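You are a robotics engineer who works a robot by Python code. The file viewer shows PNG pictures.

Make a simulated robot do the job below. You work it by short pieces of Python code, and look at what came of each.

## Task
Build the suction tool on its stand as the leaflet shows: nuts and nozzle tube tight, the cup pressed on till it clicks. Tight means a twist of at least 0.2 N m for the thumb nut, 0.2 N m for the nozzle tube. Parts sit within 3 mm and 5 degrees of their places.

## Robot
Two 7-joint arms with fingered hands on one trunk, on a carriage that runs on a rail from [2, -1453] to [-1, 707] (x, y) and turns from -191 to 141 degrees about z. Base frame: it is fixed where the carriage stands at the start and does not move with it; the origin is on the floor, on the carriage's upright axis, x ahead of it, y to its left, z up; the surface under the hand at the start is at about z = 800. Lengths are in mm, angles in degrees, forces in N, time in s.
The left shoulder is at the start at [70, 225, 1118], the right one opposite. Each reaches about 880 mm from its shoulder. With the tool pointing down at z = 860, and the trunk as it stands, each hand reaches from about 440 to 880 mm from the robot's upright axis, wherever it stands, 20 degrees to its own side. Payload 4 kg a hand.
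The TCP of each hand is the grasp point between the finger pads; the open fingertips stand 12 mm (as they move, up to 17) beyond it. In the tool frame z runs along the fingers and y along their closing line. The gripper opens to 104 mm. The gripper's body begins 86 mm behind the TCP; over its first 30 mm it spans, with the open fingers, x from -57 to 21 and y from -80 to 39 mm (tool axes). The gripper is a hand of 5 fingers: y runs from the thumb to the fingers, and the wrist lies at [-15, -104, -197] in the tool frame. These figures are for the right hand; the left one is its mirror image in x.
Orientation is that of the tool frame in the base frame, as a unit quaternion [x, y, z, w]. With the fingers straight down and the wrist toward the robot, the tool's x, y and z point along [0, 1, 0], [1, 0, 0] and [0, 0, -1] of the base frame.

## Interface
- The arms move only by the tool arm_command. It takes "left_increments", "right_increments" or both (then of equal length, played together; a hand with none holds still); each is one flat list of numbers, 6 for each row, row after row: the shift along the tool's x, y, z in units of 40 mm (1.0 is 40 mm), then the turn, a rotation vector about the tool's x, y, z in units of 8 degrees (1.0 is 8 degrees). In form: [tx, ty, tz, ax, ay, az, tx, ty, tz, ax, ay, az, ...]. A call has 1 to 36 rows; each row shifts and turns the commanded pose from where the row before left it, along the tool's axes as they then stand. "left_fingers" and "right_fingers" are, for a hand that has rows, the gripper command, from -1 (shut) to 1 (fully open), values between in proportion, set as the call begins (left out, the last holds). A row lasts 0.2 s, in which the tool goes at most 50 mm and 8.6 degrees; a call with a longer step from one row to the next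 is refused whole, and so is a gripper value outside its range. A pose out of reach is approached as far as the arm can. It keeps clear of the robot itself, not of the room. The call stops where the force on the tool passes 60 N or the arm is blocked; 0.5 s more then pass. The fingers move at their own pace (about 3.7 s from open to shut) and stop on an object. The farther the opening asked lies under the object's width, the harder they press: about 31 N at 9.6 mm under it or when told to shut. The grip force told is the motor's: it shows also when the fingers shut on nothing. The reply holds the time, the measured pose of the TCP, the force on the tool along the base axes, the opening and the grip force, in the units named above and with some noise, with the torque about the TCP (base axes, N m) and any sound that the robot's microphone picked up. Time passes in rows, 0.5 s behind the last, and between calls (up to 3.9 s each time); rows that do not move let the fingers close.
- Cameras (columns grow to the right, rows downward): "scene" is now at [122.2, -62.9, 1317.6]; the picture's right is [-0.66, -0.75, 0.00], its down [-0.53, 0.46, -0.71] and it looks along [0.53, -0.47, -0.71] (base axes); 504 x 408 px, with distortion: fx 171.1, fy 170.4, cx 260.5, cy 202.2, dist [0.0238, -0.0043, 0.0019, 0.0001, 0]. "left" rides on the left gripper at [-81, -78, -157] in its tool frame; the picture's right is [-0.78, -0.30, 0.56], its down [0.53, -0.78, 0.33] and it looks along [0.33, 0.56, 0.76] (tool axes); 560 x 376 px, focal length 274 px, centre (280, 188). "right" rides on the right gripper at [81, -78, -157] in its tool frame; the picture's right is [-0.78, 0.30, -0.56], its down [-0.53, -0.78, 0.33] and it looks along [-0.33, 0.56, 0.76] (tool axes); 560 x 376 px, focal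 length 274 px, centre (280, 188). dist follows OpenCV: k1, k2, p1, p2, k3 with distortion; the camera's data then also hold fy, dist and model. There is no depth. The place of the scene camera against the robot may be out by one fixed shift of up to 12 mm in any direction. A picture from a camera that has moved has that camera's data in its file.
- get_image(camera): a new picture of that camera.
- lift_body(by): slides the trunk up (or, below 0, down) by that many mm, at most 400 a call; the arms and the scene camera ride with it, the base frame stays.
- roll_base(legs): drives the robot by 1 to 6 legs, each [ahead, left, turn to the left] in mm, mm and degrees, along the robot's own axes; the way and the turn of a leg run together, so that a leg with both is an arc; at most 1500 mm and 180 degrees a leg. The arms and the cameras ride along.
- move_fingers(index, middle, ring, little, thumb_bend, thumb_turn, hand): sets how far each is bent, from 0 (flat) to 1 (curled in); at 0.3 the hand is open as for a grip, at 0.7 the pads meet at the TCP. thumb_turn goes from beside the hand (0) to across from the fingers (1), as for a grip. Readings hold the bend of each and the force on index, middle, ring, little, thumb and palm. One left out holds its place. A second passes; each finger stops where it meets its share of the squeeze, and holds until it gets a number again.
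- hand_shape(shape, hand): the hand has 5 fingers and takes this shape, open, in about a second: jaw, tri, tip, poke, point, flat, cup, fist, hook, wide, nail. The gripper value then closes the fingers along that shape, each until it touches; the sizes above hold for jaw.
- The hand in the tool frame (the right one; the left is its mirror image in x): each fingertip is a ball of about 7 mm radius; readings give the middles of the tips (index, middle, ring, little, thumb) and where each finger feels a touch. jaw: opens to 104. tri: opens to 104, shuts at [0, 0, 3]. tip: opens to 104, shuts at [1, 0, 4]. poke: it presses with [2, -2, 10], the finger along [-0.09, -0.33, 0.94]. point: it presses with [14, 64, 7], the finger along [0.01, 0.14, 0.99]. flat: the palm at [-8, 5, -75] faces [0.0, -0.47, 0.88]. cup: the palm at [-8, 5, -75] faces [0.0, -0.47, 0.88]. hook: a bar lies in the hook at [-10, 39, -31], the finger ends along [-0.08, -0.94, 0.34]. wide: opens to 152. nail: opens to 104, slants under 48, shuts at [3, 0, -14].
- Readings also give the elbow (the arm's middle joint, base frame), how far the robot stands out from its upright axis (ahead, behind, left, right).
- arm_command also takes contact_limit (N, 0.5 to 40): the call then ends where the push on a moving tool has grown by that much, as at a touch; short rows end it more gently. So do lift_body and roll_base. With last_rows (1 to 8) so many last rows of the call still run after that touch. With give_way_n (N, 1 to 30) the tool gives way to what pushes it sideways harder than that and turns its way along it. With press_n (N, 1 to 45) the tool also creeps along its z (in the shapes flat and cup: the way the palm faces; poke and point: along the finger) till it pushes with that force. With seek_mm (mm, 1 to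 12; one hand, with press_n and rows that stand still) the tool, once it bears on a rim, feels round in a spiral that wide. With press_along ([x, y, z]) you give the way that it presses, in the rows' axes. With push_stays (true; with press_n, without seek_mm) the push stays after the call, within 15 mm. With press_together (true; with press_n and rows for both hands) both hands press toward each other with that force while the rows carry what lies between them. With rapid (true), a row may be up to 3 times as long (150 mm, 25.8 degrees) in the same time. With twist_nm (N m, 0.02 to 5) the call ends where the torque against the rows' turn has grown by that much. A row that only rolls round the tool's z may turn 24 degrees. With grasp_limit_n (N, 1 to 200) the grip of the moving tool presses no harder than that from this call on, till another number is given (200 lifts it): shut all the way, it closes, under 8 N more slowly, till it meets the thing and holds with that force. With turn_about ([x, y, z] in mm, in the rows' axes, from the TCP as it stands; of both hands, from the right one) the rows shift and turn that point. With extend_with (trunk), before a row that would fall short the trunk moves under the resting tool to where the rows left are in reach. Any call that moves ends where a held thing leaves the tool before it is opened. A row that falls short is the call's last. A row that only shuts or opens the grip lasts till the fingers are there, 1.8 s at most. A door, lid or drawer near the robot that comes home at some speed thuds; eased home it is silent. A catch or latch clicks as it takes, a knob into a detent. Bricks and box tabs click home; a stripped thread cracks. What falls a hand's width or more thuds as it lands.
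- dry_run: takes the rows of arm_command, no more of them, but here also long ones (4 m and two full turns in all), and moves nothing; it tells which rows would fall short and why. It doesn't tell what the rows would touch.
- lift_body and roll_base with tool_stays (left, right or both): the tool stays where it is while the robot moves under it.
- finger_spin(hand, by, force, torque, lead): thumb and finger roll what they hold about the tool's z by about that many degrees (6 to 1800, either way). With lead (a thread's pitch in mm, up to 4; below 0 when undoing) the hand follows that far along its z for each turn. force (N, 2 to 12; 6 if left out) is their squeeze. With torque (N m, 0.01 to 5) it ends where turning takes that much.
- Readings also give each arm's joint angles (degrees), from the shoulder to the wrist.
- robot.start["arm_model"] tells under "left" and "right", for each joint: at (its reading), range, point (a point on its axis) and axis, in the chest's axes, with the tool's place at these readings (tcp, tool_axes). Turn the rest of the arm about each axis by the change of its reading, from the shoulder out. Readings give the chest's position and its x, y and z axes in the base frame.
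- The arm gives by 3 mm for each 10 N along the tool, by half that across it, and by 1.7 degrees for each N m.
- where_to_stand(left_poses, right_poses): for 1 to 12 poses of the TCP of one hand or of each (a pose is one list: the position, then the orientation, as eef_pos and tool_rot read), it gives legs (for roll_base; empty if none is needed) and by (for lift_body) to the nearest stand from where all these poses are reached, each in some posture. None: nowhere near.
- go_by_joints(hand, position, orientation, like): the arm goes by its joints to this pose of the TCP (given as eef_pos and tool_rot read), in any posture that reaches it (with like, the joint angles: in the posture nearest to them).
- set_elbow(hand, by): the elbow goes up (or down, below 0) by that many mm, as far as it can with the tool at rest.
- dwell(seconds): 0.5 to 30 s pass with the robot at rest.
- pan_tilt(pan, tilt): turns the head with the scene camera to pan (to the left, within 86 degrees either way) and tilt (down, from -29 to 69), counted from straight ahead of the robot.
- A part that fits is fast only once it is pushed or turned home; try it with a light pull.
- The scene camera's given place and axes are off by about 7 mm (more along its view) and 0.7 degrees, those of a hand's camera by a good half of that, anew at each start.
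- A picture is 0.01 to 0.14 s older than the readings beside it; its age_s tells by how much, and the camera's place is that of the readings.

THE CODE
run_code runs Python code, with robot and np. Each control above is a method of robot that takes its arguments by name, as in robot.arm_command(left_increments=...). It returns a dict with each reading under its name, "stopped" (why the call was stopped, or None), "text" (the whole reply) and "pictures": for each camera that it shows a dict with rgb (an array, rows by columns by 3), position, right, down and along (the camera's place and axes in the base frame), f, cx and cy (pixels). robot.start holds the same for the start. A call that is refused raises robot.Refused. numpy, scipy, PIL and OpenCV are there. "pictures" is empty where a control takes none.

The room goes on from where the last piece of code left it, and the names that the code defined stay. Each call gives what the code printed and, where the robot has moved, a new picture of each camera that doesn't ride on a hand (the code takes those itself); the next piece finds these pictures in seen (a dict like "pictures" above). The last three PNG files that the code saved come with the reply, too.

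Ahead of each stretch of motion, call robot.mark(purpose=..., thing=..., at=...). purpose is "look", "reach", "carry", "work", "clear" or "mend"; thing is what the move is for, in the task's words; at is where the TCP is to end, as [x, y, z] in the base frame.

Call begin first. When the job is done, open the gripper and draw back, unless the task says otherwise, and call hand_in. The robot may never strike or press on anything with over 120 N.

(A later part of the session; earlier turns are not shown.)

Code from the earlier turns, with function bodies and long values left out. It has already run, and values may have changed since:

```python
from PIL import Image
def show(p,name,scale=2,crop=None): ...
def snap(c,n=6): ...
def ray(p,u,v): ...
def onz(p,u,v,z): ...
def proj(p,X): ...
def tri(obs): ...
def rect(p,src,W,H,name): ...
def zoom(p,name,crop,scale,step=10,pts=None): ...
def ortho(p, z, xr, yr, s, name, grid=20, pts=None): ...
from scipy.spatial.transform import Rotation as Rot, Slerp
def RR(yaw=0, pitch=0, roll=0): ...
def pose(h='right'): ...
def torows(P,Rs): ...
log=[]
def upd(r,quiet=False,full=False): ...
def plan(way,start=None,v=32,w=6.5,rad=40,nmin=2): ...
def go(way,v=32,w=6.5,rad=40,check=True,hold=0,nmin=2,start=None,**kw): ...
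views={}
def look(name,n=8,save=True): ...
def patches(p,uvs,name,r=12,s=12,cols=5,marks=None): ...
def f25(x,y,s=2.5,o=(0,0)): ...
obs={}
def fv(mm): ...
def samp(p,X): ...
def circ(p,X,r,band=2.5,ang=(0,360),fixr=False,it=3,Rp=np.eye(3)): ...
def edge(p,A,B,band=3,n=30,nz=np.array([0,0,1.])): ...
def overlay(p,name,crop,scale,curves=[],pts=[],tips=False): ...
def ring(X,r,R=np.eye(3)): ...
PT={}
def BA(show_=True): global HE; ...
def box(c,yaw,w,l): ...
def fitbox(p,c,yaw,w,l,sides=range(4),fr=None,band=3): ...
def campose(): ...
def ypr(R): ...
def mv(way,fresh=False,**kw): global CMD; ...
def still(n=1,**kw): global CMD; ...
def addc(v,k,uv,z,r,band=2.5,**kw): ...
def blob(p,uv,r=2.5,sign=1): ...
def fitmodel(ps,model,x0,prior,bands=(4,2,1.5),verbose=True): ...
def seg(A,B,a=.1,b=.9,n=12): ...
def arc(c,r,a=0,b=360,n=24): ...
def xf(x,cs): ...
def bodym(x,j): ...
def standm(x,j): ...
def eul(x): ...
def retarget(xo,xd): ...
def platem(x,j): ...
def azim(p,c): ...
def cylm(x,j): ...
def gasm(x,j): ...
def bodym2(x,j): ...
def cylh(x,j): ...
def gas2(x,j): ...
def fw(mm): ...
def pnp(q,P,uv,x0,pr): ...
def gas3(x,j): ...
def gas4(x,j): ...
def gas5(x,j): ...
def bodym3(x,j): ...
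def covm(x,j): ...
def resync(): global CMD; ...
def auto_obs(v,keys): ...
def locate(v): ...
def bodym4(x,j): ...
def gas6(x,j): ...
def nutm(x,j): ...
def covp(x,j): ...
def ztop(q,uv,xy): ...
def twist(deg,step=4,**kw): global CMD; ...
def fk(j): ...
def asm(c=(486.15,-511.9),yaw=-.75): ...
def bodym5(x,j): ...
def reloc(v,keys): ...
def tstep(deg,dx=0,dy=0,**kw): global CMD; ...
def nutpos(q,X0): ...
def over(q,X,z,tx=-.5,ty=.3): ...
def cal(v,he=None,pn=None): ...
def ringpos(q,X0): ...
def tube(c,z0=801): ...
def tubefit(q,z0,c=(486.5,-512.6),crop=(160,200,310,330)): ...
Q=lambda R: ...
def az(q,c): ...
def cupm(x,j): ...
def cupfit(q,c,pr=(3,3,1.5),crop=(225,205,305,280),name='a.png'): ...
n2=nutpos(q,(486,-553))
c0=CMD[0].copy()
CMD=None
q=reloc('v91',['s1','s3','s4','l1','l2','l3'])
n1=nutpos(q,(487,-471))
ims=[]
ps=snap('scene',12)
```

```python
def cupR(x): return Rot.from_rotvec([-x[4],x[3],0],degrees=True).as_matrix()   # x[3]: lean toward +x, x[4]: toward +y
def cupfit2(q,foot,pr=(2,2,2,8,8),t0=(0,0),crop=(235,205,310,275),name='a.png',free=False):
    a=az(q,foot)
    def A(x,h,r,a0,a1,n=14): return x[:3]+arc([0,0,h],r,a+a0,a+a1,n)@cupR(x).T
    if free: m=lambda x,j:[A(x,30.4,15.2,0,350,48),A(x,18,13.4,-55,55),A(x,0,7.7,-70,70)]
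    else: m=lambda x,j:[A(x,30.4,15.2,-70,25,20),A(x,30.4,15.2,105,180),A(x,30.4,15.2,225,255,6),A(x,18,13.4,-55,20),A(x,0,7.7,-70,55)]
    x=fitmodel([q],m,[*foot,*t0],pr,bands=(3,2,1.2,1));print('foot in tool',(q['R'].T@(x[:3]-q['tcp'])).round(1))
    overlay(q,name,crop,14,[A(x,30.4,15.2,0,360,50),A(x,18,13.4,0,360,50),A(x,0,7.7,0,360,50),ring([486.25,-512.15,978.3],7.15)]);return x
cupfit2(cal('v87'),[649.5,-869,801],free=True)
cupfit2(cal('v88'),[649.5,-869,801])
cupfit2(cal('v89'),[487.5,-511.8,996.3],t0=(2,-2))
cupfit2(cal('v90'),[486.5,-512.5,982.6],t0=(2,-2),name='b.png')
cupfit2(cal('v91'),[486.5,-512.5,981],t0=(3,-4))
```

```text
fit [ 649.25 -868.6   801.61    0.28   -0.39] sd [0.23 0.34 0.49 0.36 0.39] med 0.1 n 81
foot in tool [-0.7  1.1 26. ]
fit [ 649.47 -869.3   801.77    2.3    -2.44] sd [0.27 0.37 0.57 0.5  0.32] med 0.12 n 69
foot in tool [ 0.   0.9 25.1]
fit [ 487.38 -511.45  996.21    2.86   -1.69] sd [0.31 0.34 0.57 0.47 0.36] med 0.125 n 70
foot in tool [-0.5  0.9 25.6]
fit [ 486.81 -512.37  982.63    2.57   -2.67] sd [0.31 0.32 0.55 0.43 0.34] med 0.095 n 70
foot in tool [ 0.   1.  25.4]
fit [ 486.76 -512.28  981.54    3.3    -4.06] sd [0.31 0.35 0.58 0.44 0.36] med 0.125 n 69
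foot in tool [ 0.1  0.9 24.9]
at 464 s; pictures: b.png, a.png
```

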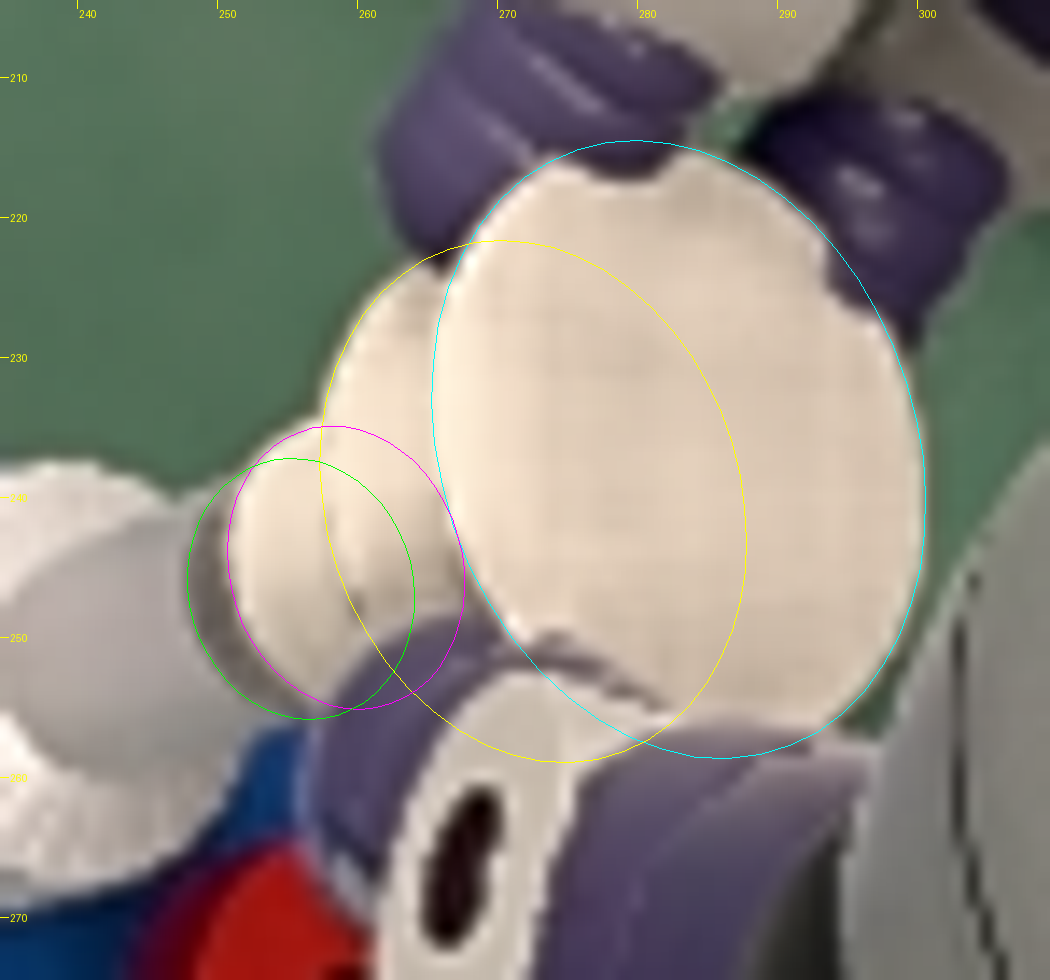

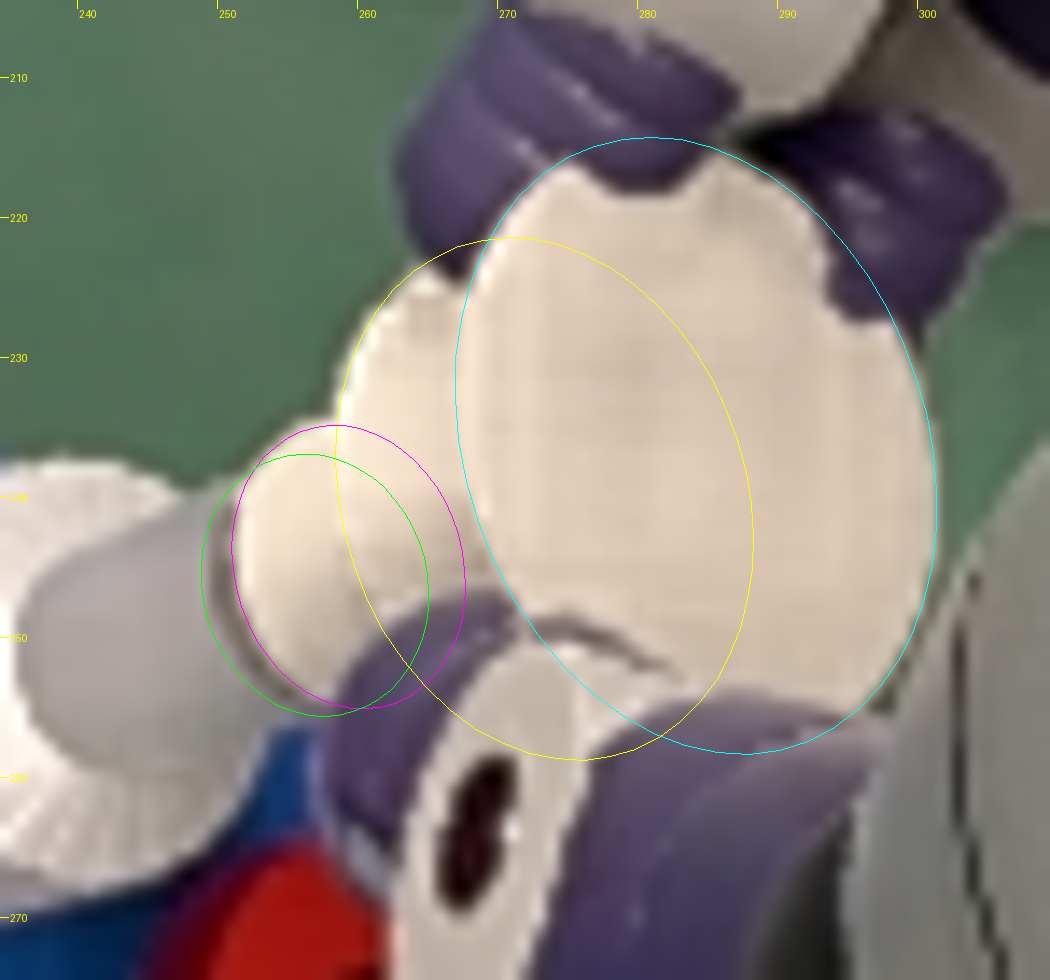

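```python
r=upd(robot.arm_command(right_increments=[0,0,0,-1/8,-1.33/8,0]*3,turn_about=[0,1,23],contact_limit=10));CMD=None
p=look('v92',save=False)
q=reloc('v92',['s1','s3','s4','l1','l2','l3']);print(q['tcp'],ypr(q['R']))
x=cupfit2(q,[486.5,-512.3,981],t0=(0,-1))
n1=nutpos(q,(487,-471))
```

```text
time_s: 464.6 | eef_pos: [483.6, -510.4, 1005.1] | ft_force: [-0.3, 0.6, 8.3] | wrist_torque: [0.0, -0.01, -0.01] | opening: 16.4 | grip_force: 25.7 | bend: [0.66, 0.64, 1.0, 1.0, 0.63, 1.0] | finger forces: [13.5, 15.6, 0.1, 0.0, 26.4, 0.1] | fingertips: [[7.5, 13.8, 3.0], [-10.2, 15.1, 4.4], [-25.2, -3.8, -66.3], [-36.5, -6.3, -71.4], [-1.4, -14.3, 2.3]] | touch: [[5.1, 12.3, 1.2], [-8.2, 12.2, 4.1], -, -, [-0.8, -10.7, 1.2]] | joint angles: [38.5, 45.3, -36.0, 133.2, 32.2, -101.4, 50.7] | right joints allow a turn about the tool's z of: [20.0, -240.0] | yaw,pitch,roll [-0.29  3.58 -3.72] | stopped None
locate [-0.14 -0.9  -0.29 -0.04  0.01 -0.01] 0.18
locate [-0.14 -0.91 -0.3  -0.04  0.01 -0.01] 0.18
[ 484.17952752 -511.21639311 1005.34437888] [-0.28  3.6  -3.71]
fit [ 486.68 -512.76  980.43    0.55   -0.4 ] sd [0.35 0.41 0.56 0.53 0.39] med 0.15 n 71
foot in tool [ 0.1  0.9 25.1]
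nut [ 487.3 -471.4  917.7] tool [45.4 -2.6 84.9]
at 465 s; pictures: scene, a.png
```

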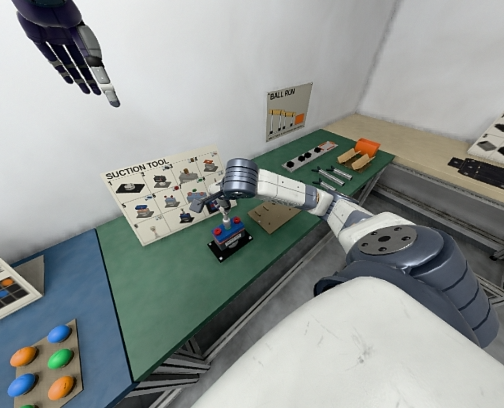

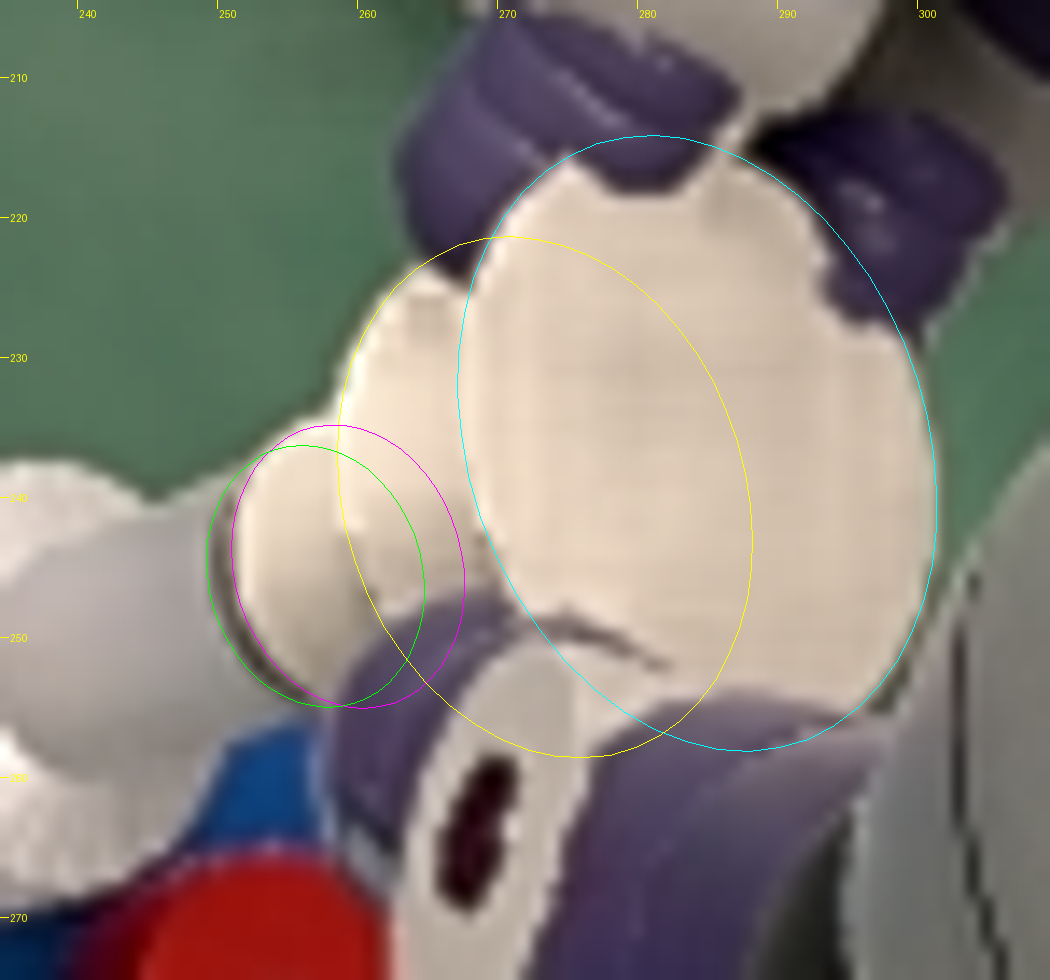

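```python
dn=pose()[1].T@[0,0,-1.]
r=upd(robot.arm_command(right_increments=[float(dn[0]/40),float(dn[1]/40),float(dn[2]/40),0,0,0]*6,contact_limit=13));CMD=None
p=look('v93',save=False)
q=reloc('v93',['s1','s3','s4','l1','l2','l3']);print(q['tcp'],ypr(q['R']))
x=cupfit2(q,[486.5,-512.3,979],t0=(0,-1))
n1=nutpos(q,(487,-471))
```

```text
time_s: 466.2 | eef_pos: [483.9, -510.2, 1000.8] | ft_force: [0.6, -1.0, 11.2] | wrist_torque: [-0.04, -0.02, -0.03] | opening: 16.3 | grip_force: 26.2 | bend: [0.66, 0.64, 1.0, 1.0, 0.63, 1.0] | finger forces: [10.2, 16.9, 0.0, 0.1, 27.8, 0.0] | fingertips: [[8.9, 12.8, 2.6], [-9.7, 16.1, 4.0], [-25.2, -3.8, -66.3], [-36.5, -6.3, -71.4], [-1.4, -14.3, 2.3]] | touch: [[6.5, 12.0, 1.5], [-8.5, 12.0, 5.9], -, -, [-0.7, -10.5, 1.0]] | joint angles: [37.8, 45.6, -36.2, 133.1, 31.7, -100.6, 50.5] | right joints allow a turn about the tool's z of: [20.0, -240.0] | heard: snap | yaw,pitch,roll [-0.13  3.57 -3.73] | stopped None
locate [-0.17 -1.33 -0.4  -0.04  0.01 -0.05] 0.27
locate [-0.17 -1.34 -0.4  -0.03  0.01 -0.05] 0.27
[ 484.10727669 -511.13726133 1001.20178101] [-0.07  3.66 -3.81]
fit [ 486.6  -512.26  976.66    0.41   -0.34] sd [0.36 0.39 0.56 0.47 0.36] med 0.145 n 70
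foot in tool [ 0.5  0.9 24.7]
nut [ 487.  -471.2  917.7] tool [45.4 -2.5 80.7]
at 466 s; pictures: scene, a.png
```

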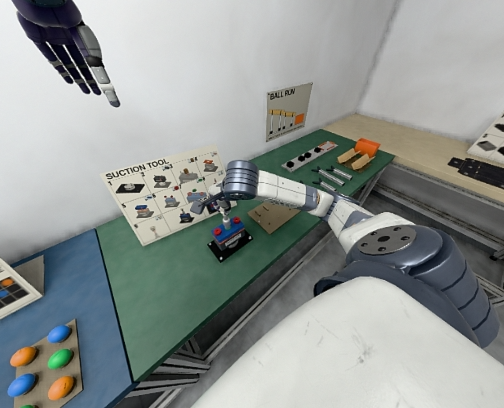

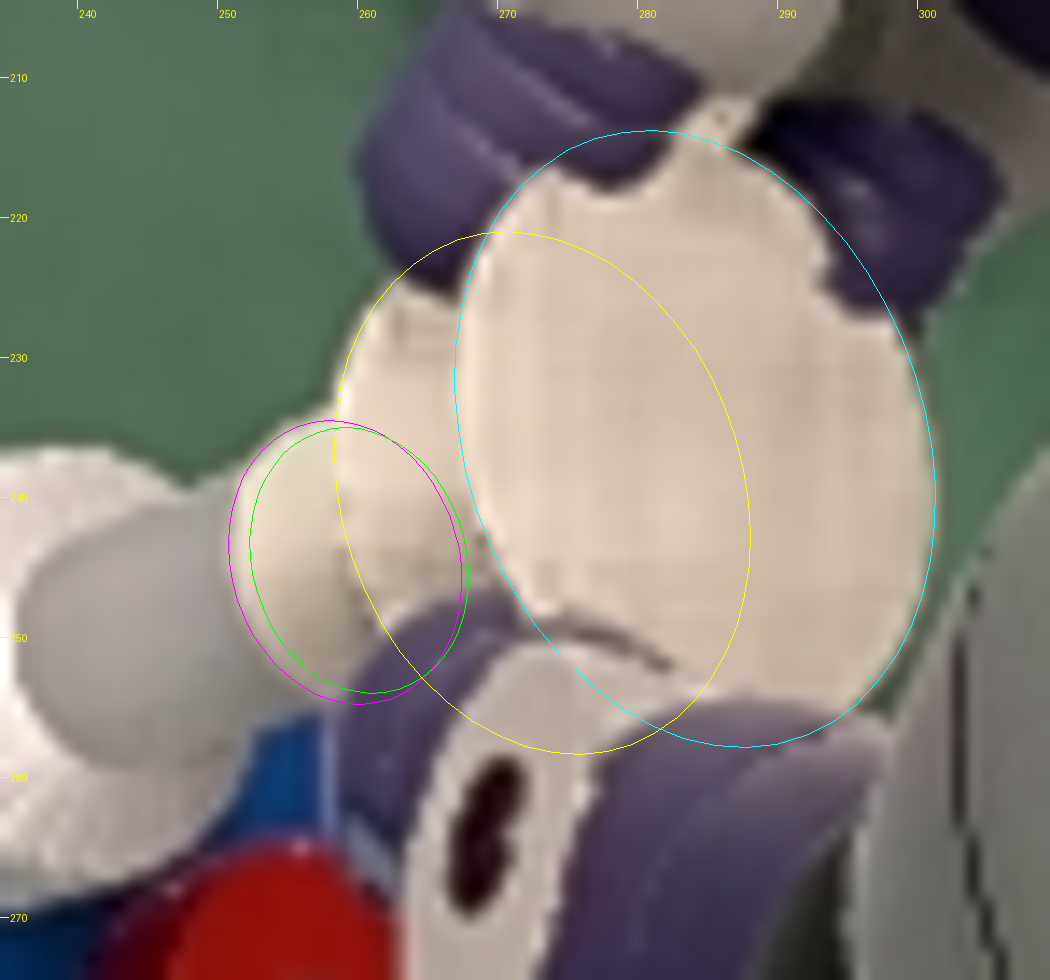

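```python
up=pose()[1].T@[0,0,1.]
def upstep(mm,n=1):
    r=robot.arm_command(right_increments=[float(up[0]*mm/n/40),float(up[1]*mm/n/40),float(up[2]*mm/n/40),0,0,0]*n+[0.]*12);upd(r,quiet=True)
    print(r['right_eef_pos'],r['right_ft_force'],r.get('right_mean force'),r['stopped'],[l for l in r['text'].split('\n') if 'heard' in l]);return r['right_mean force'][2]
F=upstep(4,3)
for i in range(4):
    if F<-1.6: break
    F=upstep(float(np.clip((F+2.4)*0.33,.4,1.5)))
p=look('v94',save=False)
q=reloc('v94',['s1','s3','s4','l1','l2','l3']);print(q['tcp'],ypr(q['R']))
x=cupfit2(q,[486.5,-512.3,977],t0=(0,-1))
n1=nutpos(q,(487,-471))
```

```text
[484.1, -510.3, 1001.1] [-0.5, -0.2, 4.6] [0.27, -0.18, 5.2] None []
[484.8, -510.3, 1000.8] [0.8, -1.9, 4.2] [-0.09, -1.4, 3.75] None []
[484.5, -509.9, 1001.1] [1.3, -2.0, 0.7] [0.25, -1.75, 0.5] None []
[483.0, -510.8, 1000.9] [0.8, -0.8, -2.0] [1.14, -0.96, -1.49] None []
[483.0, -510.8, 1000.9] [1.7, -1.9, -2.0] [0.56, -1.2, -2.25] None []
locate [-0.25 -0.47 -0.03 -0.05  0.03  0.02] 0.24
locate [-0.25 -0.47 -0.03 -0.05  0.03  0.02] 0.24
[ 484.05712642 -511.57225925 1001.8199376 ] [ 0.23  3.08 -3.88]
fit [ 486.17 -511.82  976.54    0.73   -0.04] sd [0.35 0.36 0.53 0.5  0.36] med 0.12 n 71
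foot in tool [ 1.5  0.8 25.3]
nut [ 486.7 -470.8  917.7] tool [46.3 -1.7 81.2]
at 470 s; pictures: scene, a.png
```

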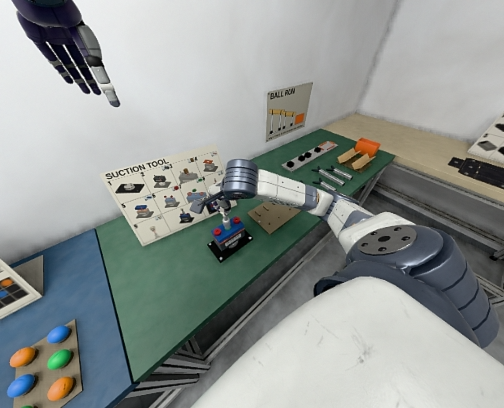

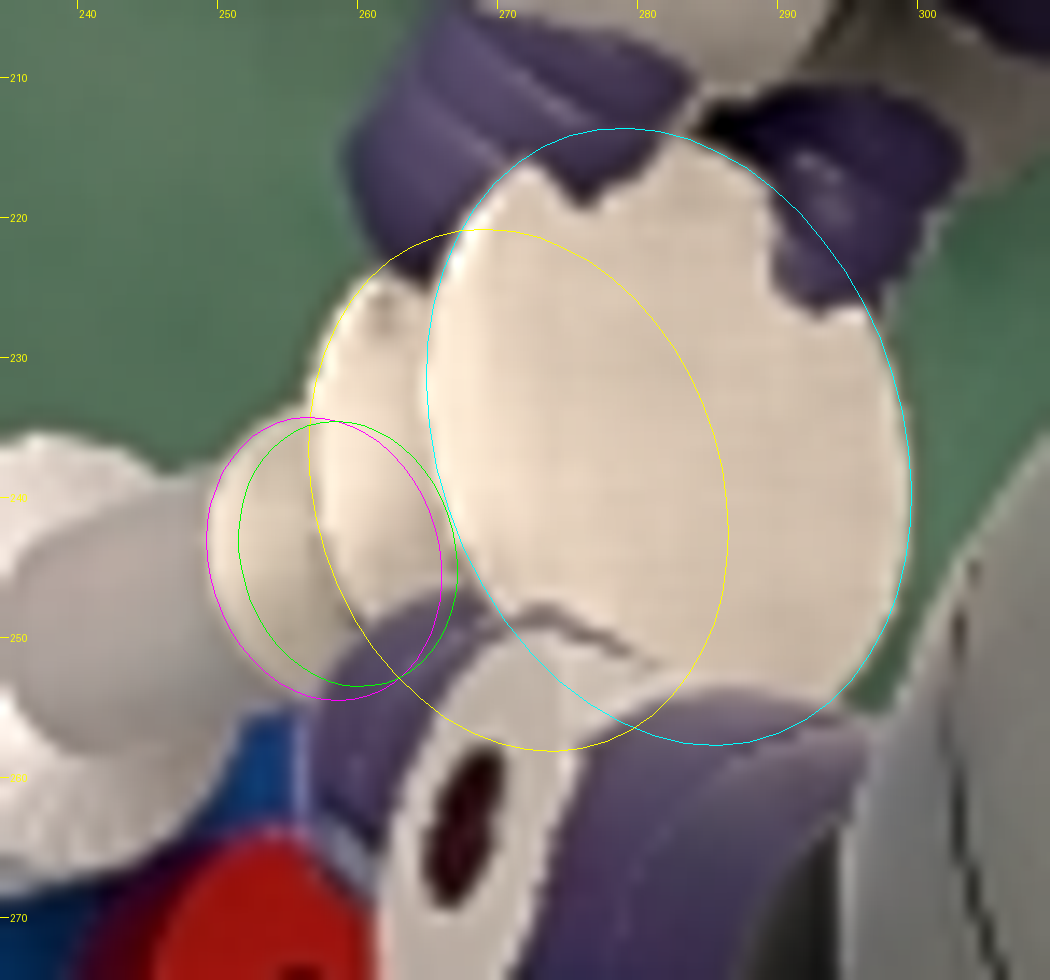

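```python
robot.mark(purpose='clear',thing='cup',at=[410,-610,1075])
r=still(1,right_fingers=fv(56))
resync()
way=[([483,-511,1070],RR(0,2,-2)),([410,-610,1075],RR(0))]
d=robot.dry_run(right_increments=plan(way,CMD,24,6.5,25,2));print(d['text'])
p=look('v95',save=False)
q=reloc('v95',['s1','s3','s4','l1','l2','l3']);print(q['tcp'],ypr(q['R']))
x=cupfit2(q,[486.5,-512.3,977],t0=(0,0),free=True)
```

```text
time_s: 471.5 | eef_pos: [481.5, -511.0, 1002.5] | ft_force: [-0.1, -0.8, 0.6] | mean force: [0.27, -0.73, -0.78] | wrist_torque: [0.01, 0.03, -0.01] | opening: 55.7 | grip_force: 0.1 | bend: [0.48, 0.48, 0.96, 0.97, 0.5, 1.0] | finger forces: [0.1, 0.1, 0.0, 0.0, 0.0, 0.0] | fingertips: [[9.5, 35.0, 4.3], [-8.5, 34.6, 4.2], [-25.1, -7.7, -56.6], [-36.2, -7.9, -62.0], [0.4, -35.2, 2.5]] | joint angles: [38.3, 45.3, -36.0, 133.1, 32.6, -101.4, 50.3] | right joints allow a turn about the tool's z of: [20.0, -240.0] | yaw,pitch,roll [ 0.18  2.99 -3.65] | stopped None
every row is in reach
right fingertips at the last pose, as now bent (base frame): [[447.0, -601.0, 1071.0], [447.0, -618.0, 1071.0], [404.0, -635.0, 1132.0], [404.0, -646.0, 1137.0], [376.0, -610.0, 1072.0]]
locate [ 0.75 -0.67 -0.29 -0.03 -0.03 -0.02] 0.39
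locate [ 0.75 -0.67 -0.29 -0.03 -0.03 -0.02] 0.39
[ 483.2425091  -510.86100773 1003.20180469] [ 0.18  3.05 -3.78]
fit [ 486.23 -512.58  976.87    0.33    0.28] sd [0.32 0.34 0.48 0.37 0.41] med 0.105 n 81
foot in tool [ 0.   1.6 26.5]
at 472 s; pictures: scene, a.png
```

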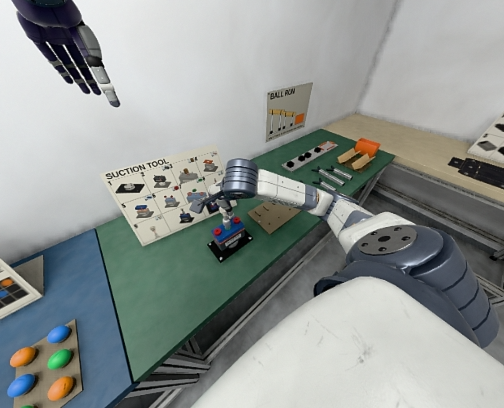

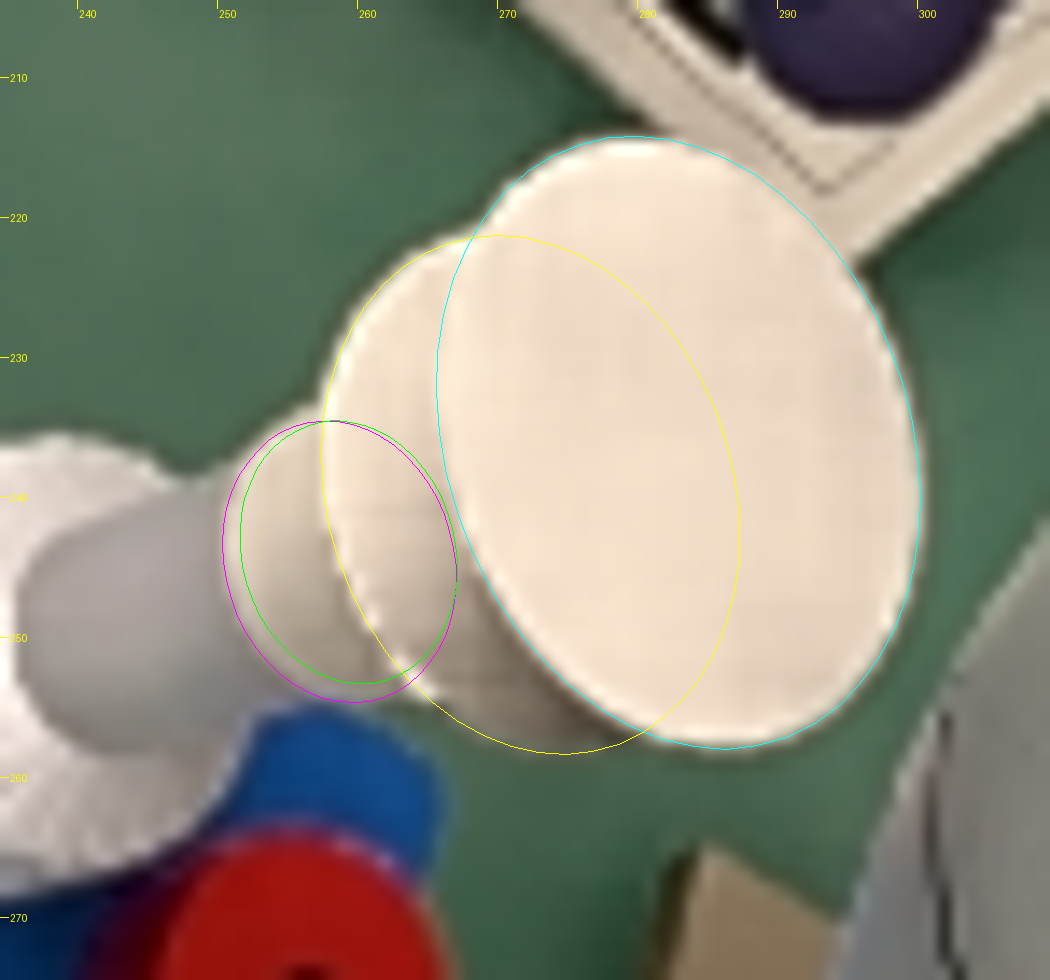

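```python
r=mv(way,v=24,rad=25,right_fingers=1.0)
p=look('v96')
q=reloc('v96',['s1','s3','s4','l1','l2','l3','l4','l5','l6']);print(q['tcp'],ypr(q['R']))
for k,uv in obs['v96'].items(): print(k,np.round(uv,1),np.round(proj(q,PT[k])[0]-uv,2))
n1=nutpos(q,(487,-471));n2=nutpos(q,(485.5,-553))
uv=proj(q,np.array([486,-512,910.]))[0].astype(int);print(uv)
crop=(max(uv[0]-80,0),max(uv[1]-70,0),uv[0]+80,min(uv[1]+70,376))
overlay(q,'a.png',crop,8,[])
overlay(q,'b.png',crop,8,asm()+[ring([486.3,-512.3,1007.2],15.2),ring([486.3,-512.3,906.5],12)])
```

```text
time_s: 474.0 | eef_pos: [412.0, -609.7, 1075.1] | ft_force: [0.1, 0.0, 0.4] | wrist_torque: [0.03, 0.04, -0.03] | opening: 97.6 | grip_force: 0.1 | bend: [0.3, 0.3, 0.95, 0.96, 0.35, 0.97] | finger forces: [0.1, 0.0, 0.0, 0.1, 0.0, 0.0] | fingertips: [[7.8, 58.4, 2.2], [-7.4, 58.6, 4.1], [-24.8, -6.7, -54.5], [-35.5, -9.0, -61.7], [0.4, -59.5, 1.6]] | joint angles: [34.9, 85.3, -21.2, 140.9, 68.3, -79.6, 53.7] | right joints allow a turn about the tool's z of: [30.0, -230.0] | yaw,pitch,roll [-0.16  0.16 -0.32] | stopped None
   rows 10 err [2.  0.3 0.1]
locate [-0.13 -0.18  0.14 -0.03  0.01  0.02] 1.02
locate [-0.13 -0.18  0.14 -0.03  0.01  0.02] 1.05
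[ 411.29851507 -610.1466232  1075.35384322] [-0.01  0.13 -0.36]
s1 [110.7 148. ] [-0.82  1.04]
s3 [ 69.9 193.1] [-0.05 -0.19]
s4 [169.6 243.9] [ 0.46 -0.09]
l1 [223.4  96.4] [0.11 0.02]
l2 [205.1 119.5] [ 0.04 -0.03]
l3 [223.1 116. ] [-0.1  -0.01]
l4 [264.5 134.1] [0.14 0.01]
l5 [245.5 154.5] [0.13 0.1 ]
l6 [246.9 137.4] [-0.11 -0.04]
nut [ 486.9 -470.9  917.7] tool [140.2  75.2 157. ]
nut [ 485.5 -553.   917.7] tool [ 58.1  73.8 157.5]
[153 171]
at 474 s; pictures: scene, v.png, a.png, b.png
```

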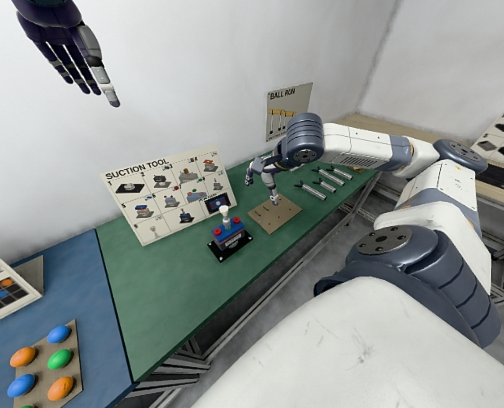

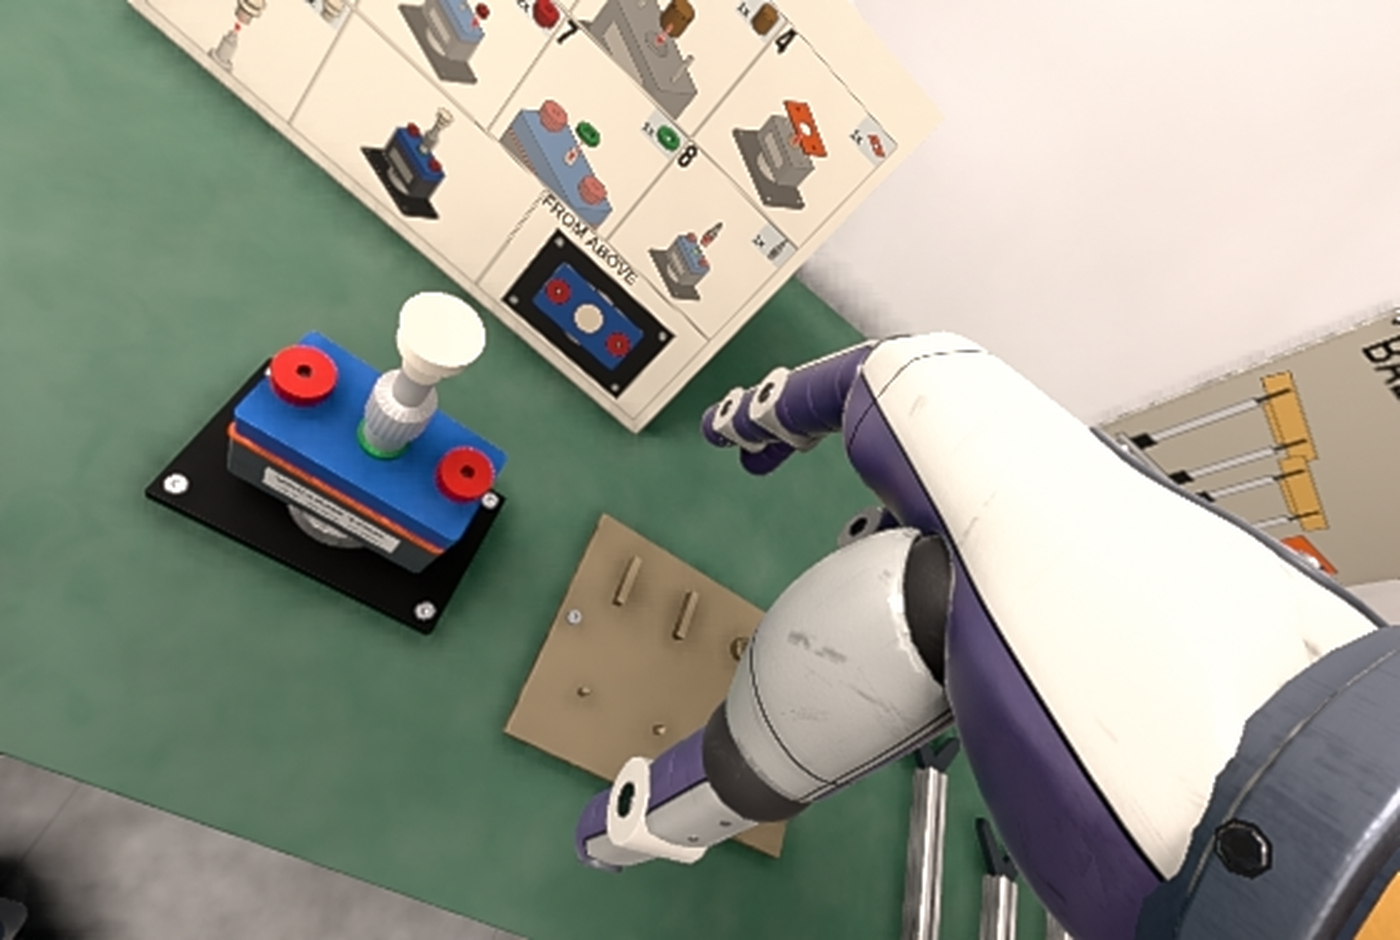

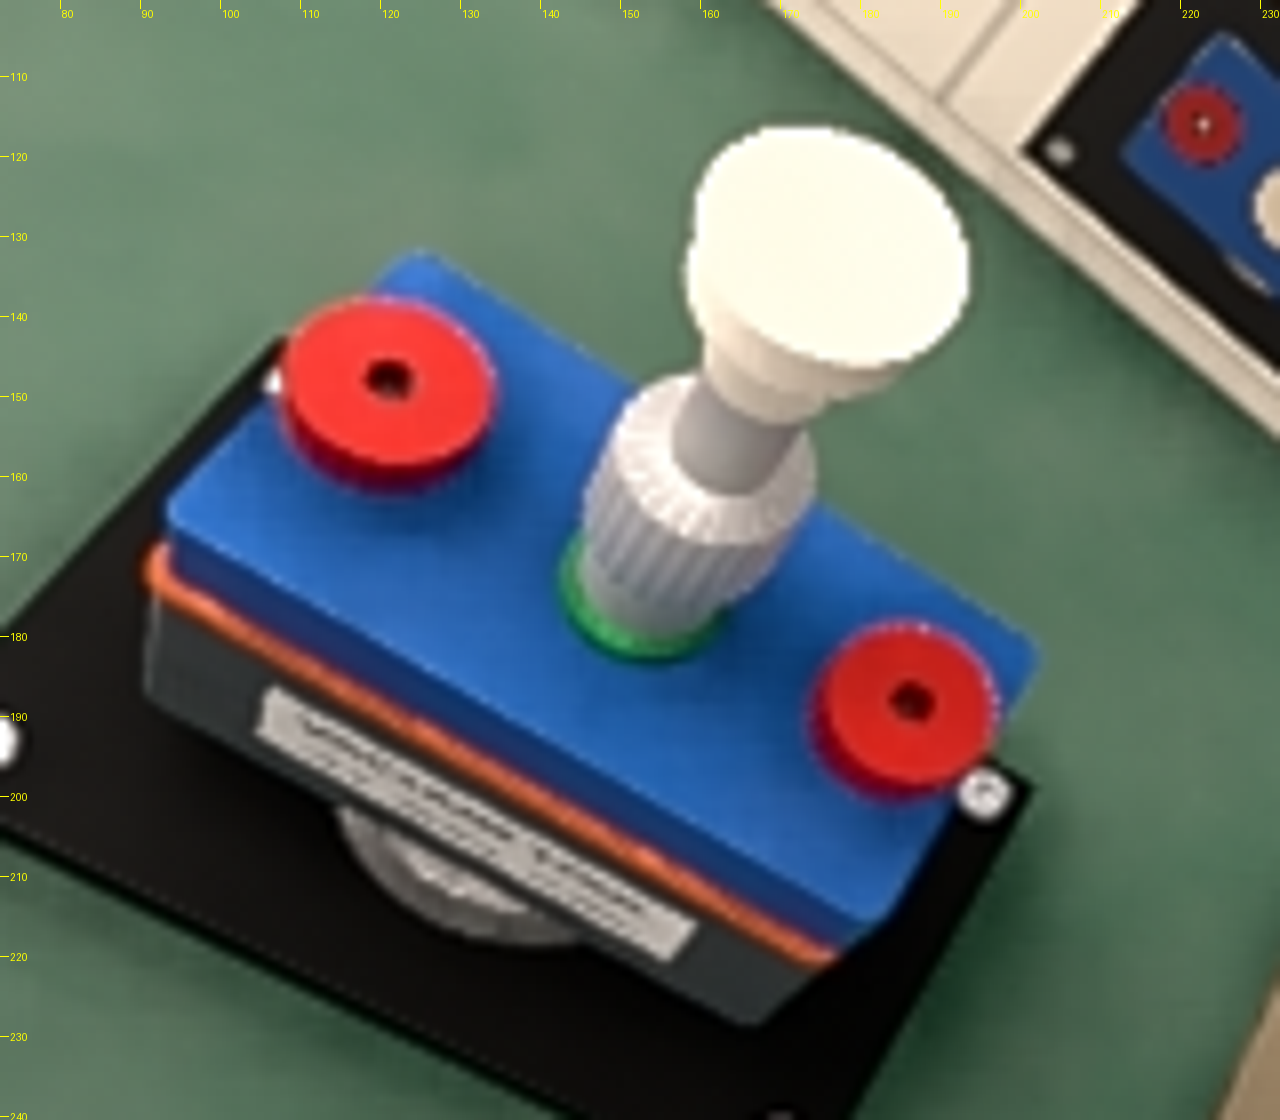

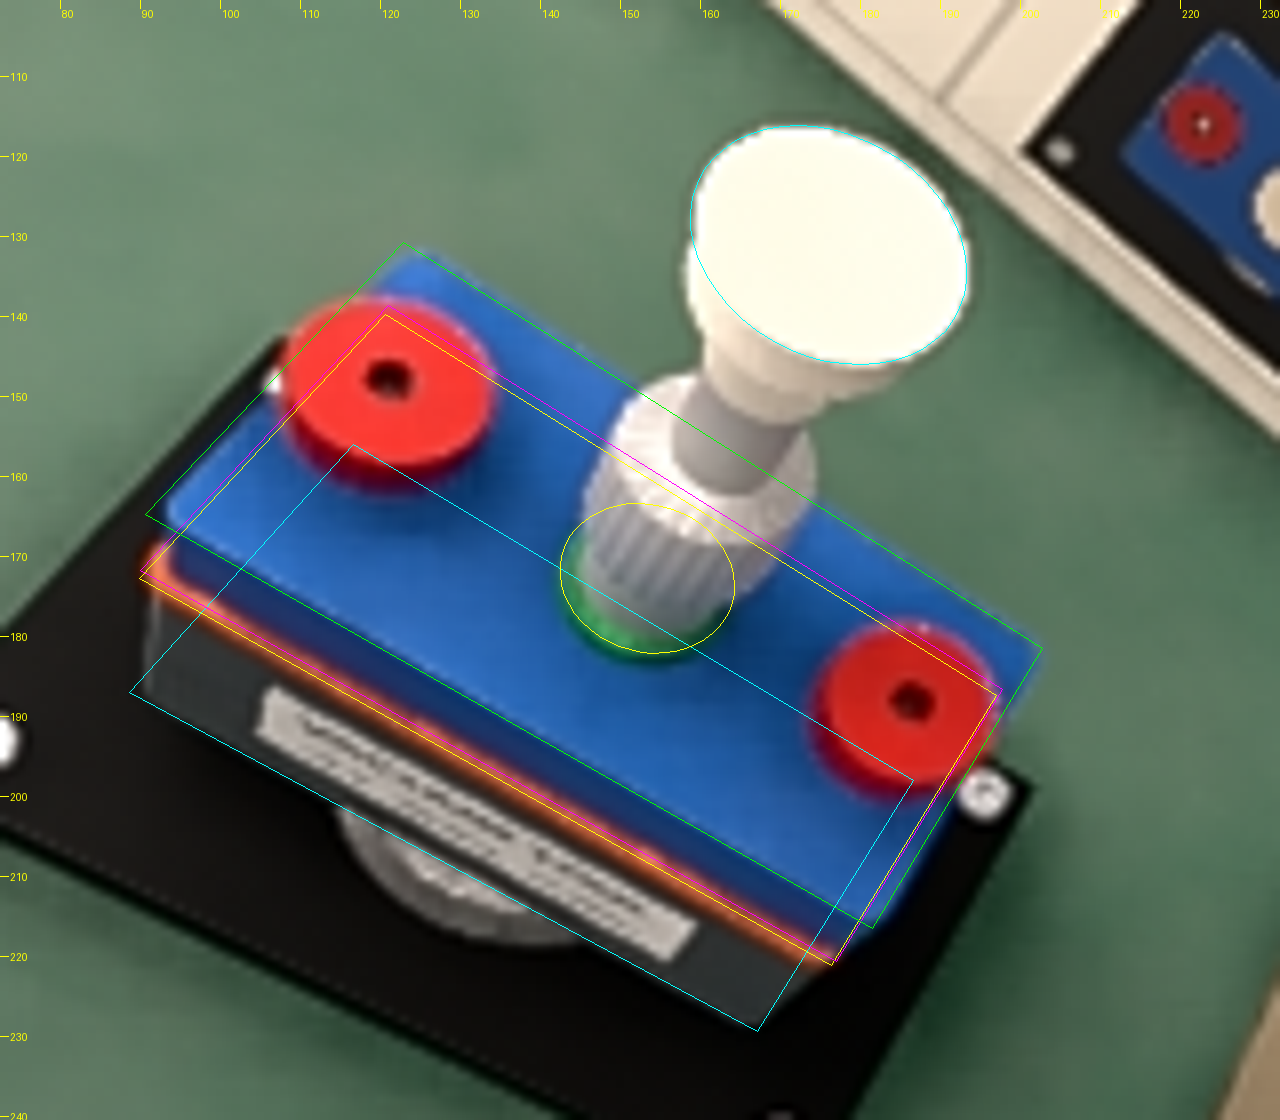

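```python
for i,l in enumerate(log):
    h=[s for s in l['text'].split('\n') if 'heard' in s]
    if h: print(i,l['time_s'],h)
print(max(np.linalg.norm(l['right_ft_force']) for l in log))
c=np.mean([PT[k] for k in ('s1','s2','s3','s4')],0);print('stand',c.round(1),'tool',((n1+n2)/2).round(1),'yaw',np.degrees(np.arctan2(n2[0]-n1[0],n1[1]-n2[1])).round(1))
```

```text
138 466.2 ['heard: snap']
17.927353401994395
stand [ 486.  -511.8  815.1] tool [ 486.2 -512.   917.7] yaw -1.0
at 474 s; pictures: none, as the robot has not moved
```

Request:
hand_in()

```text
Handed in.
```

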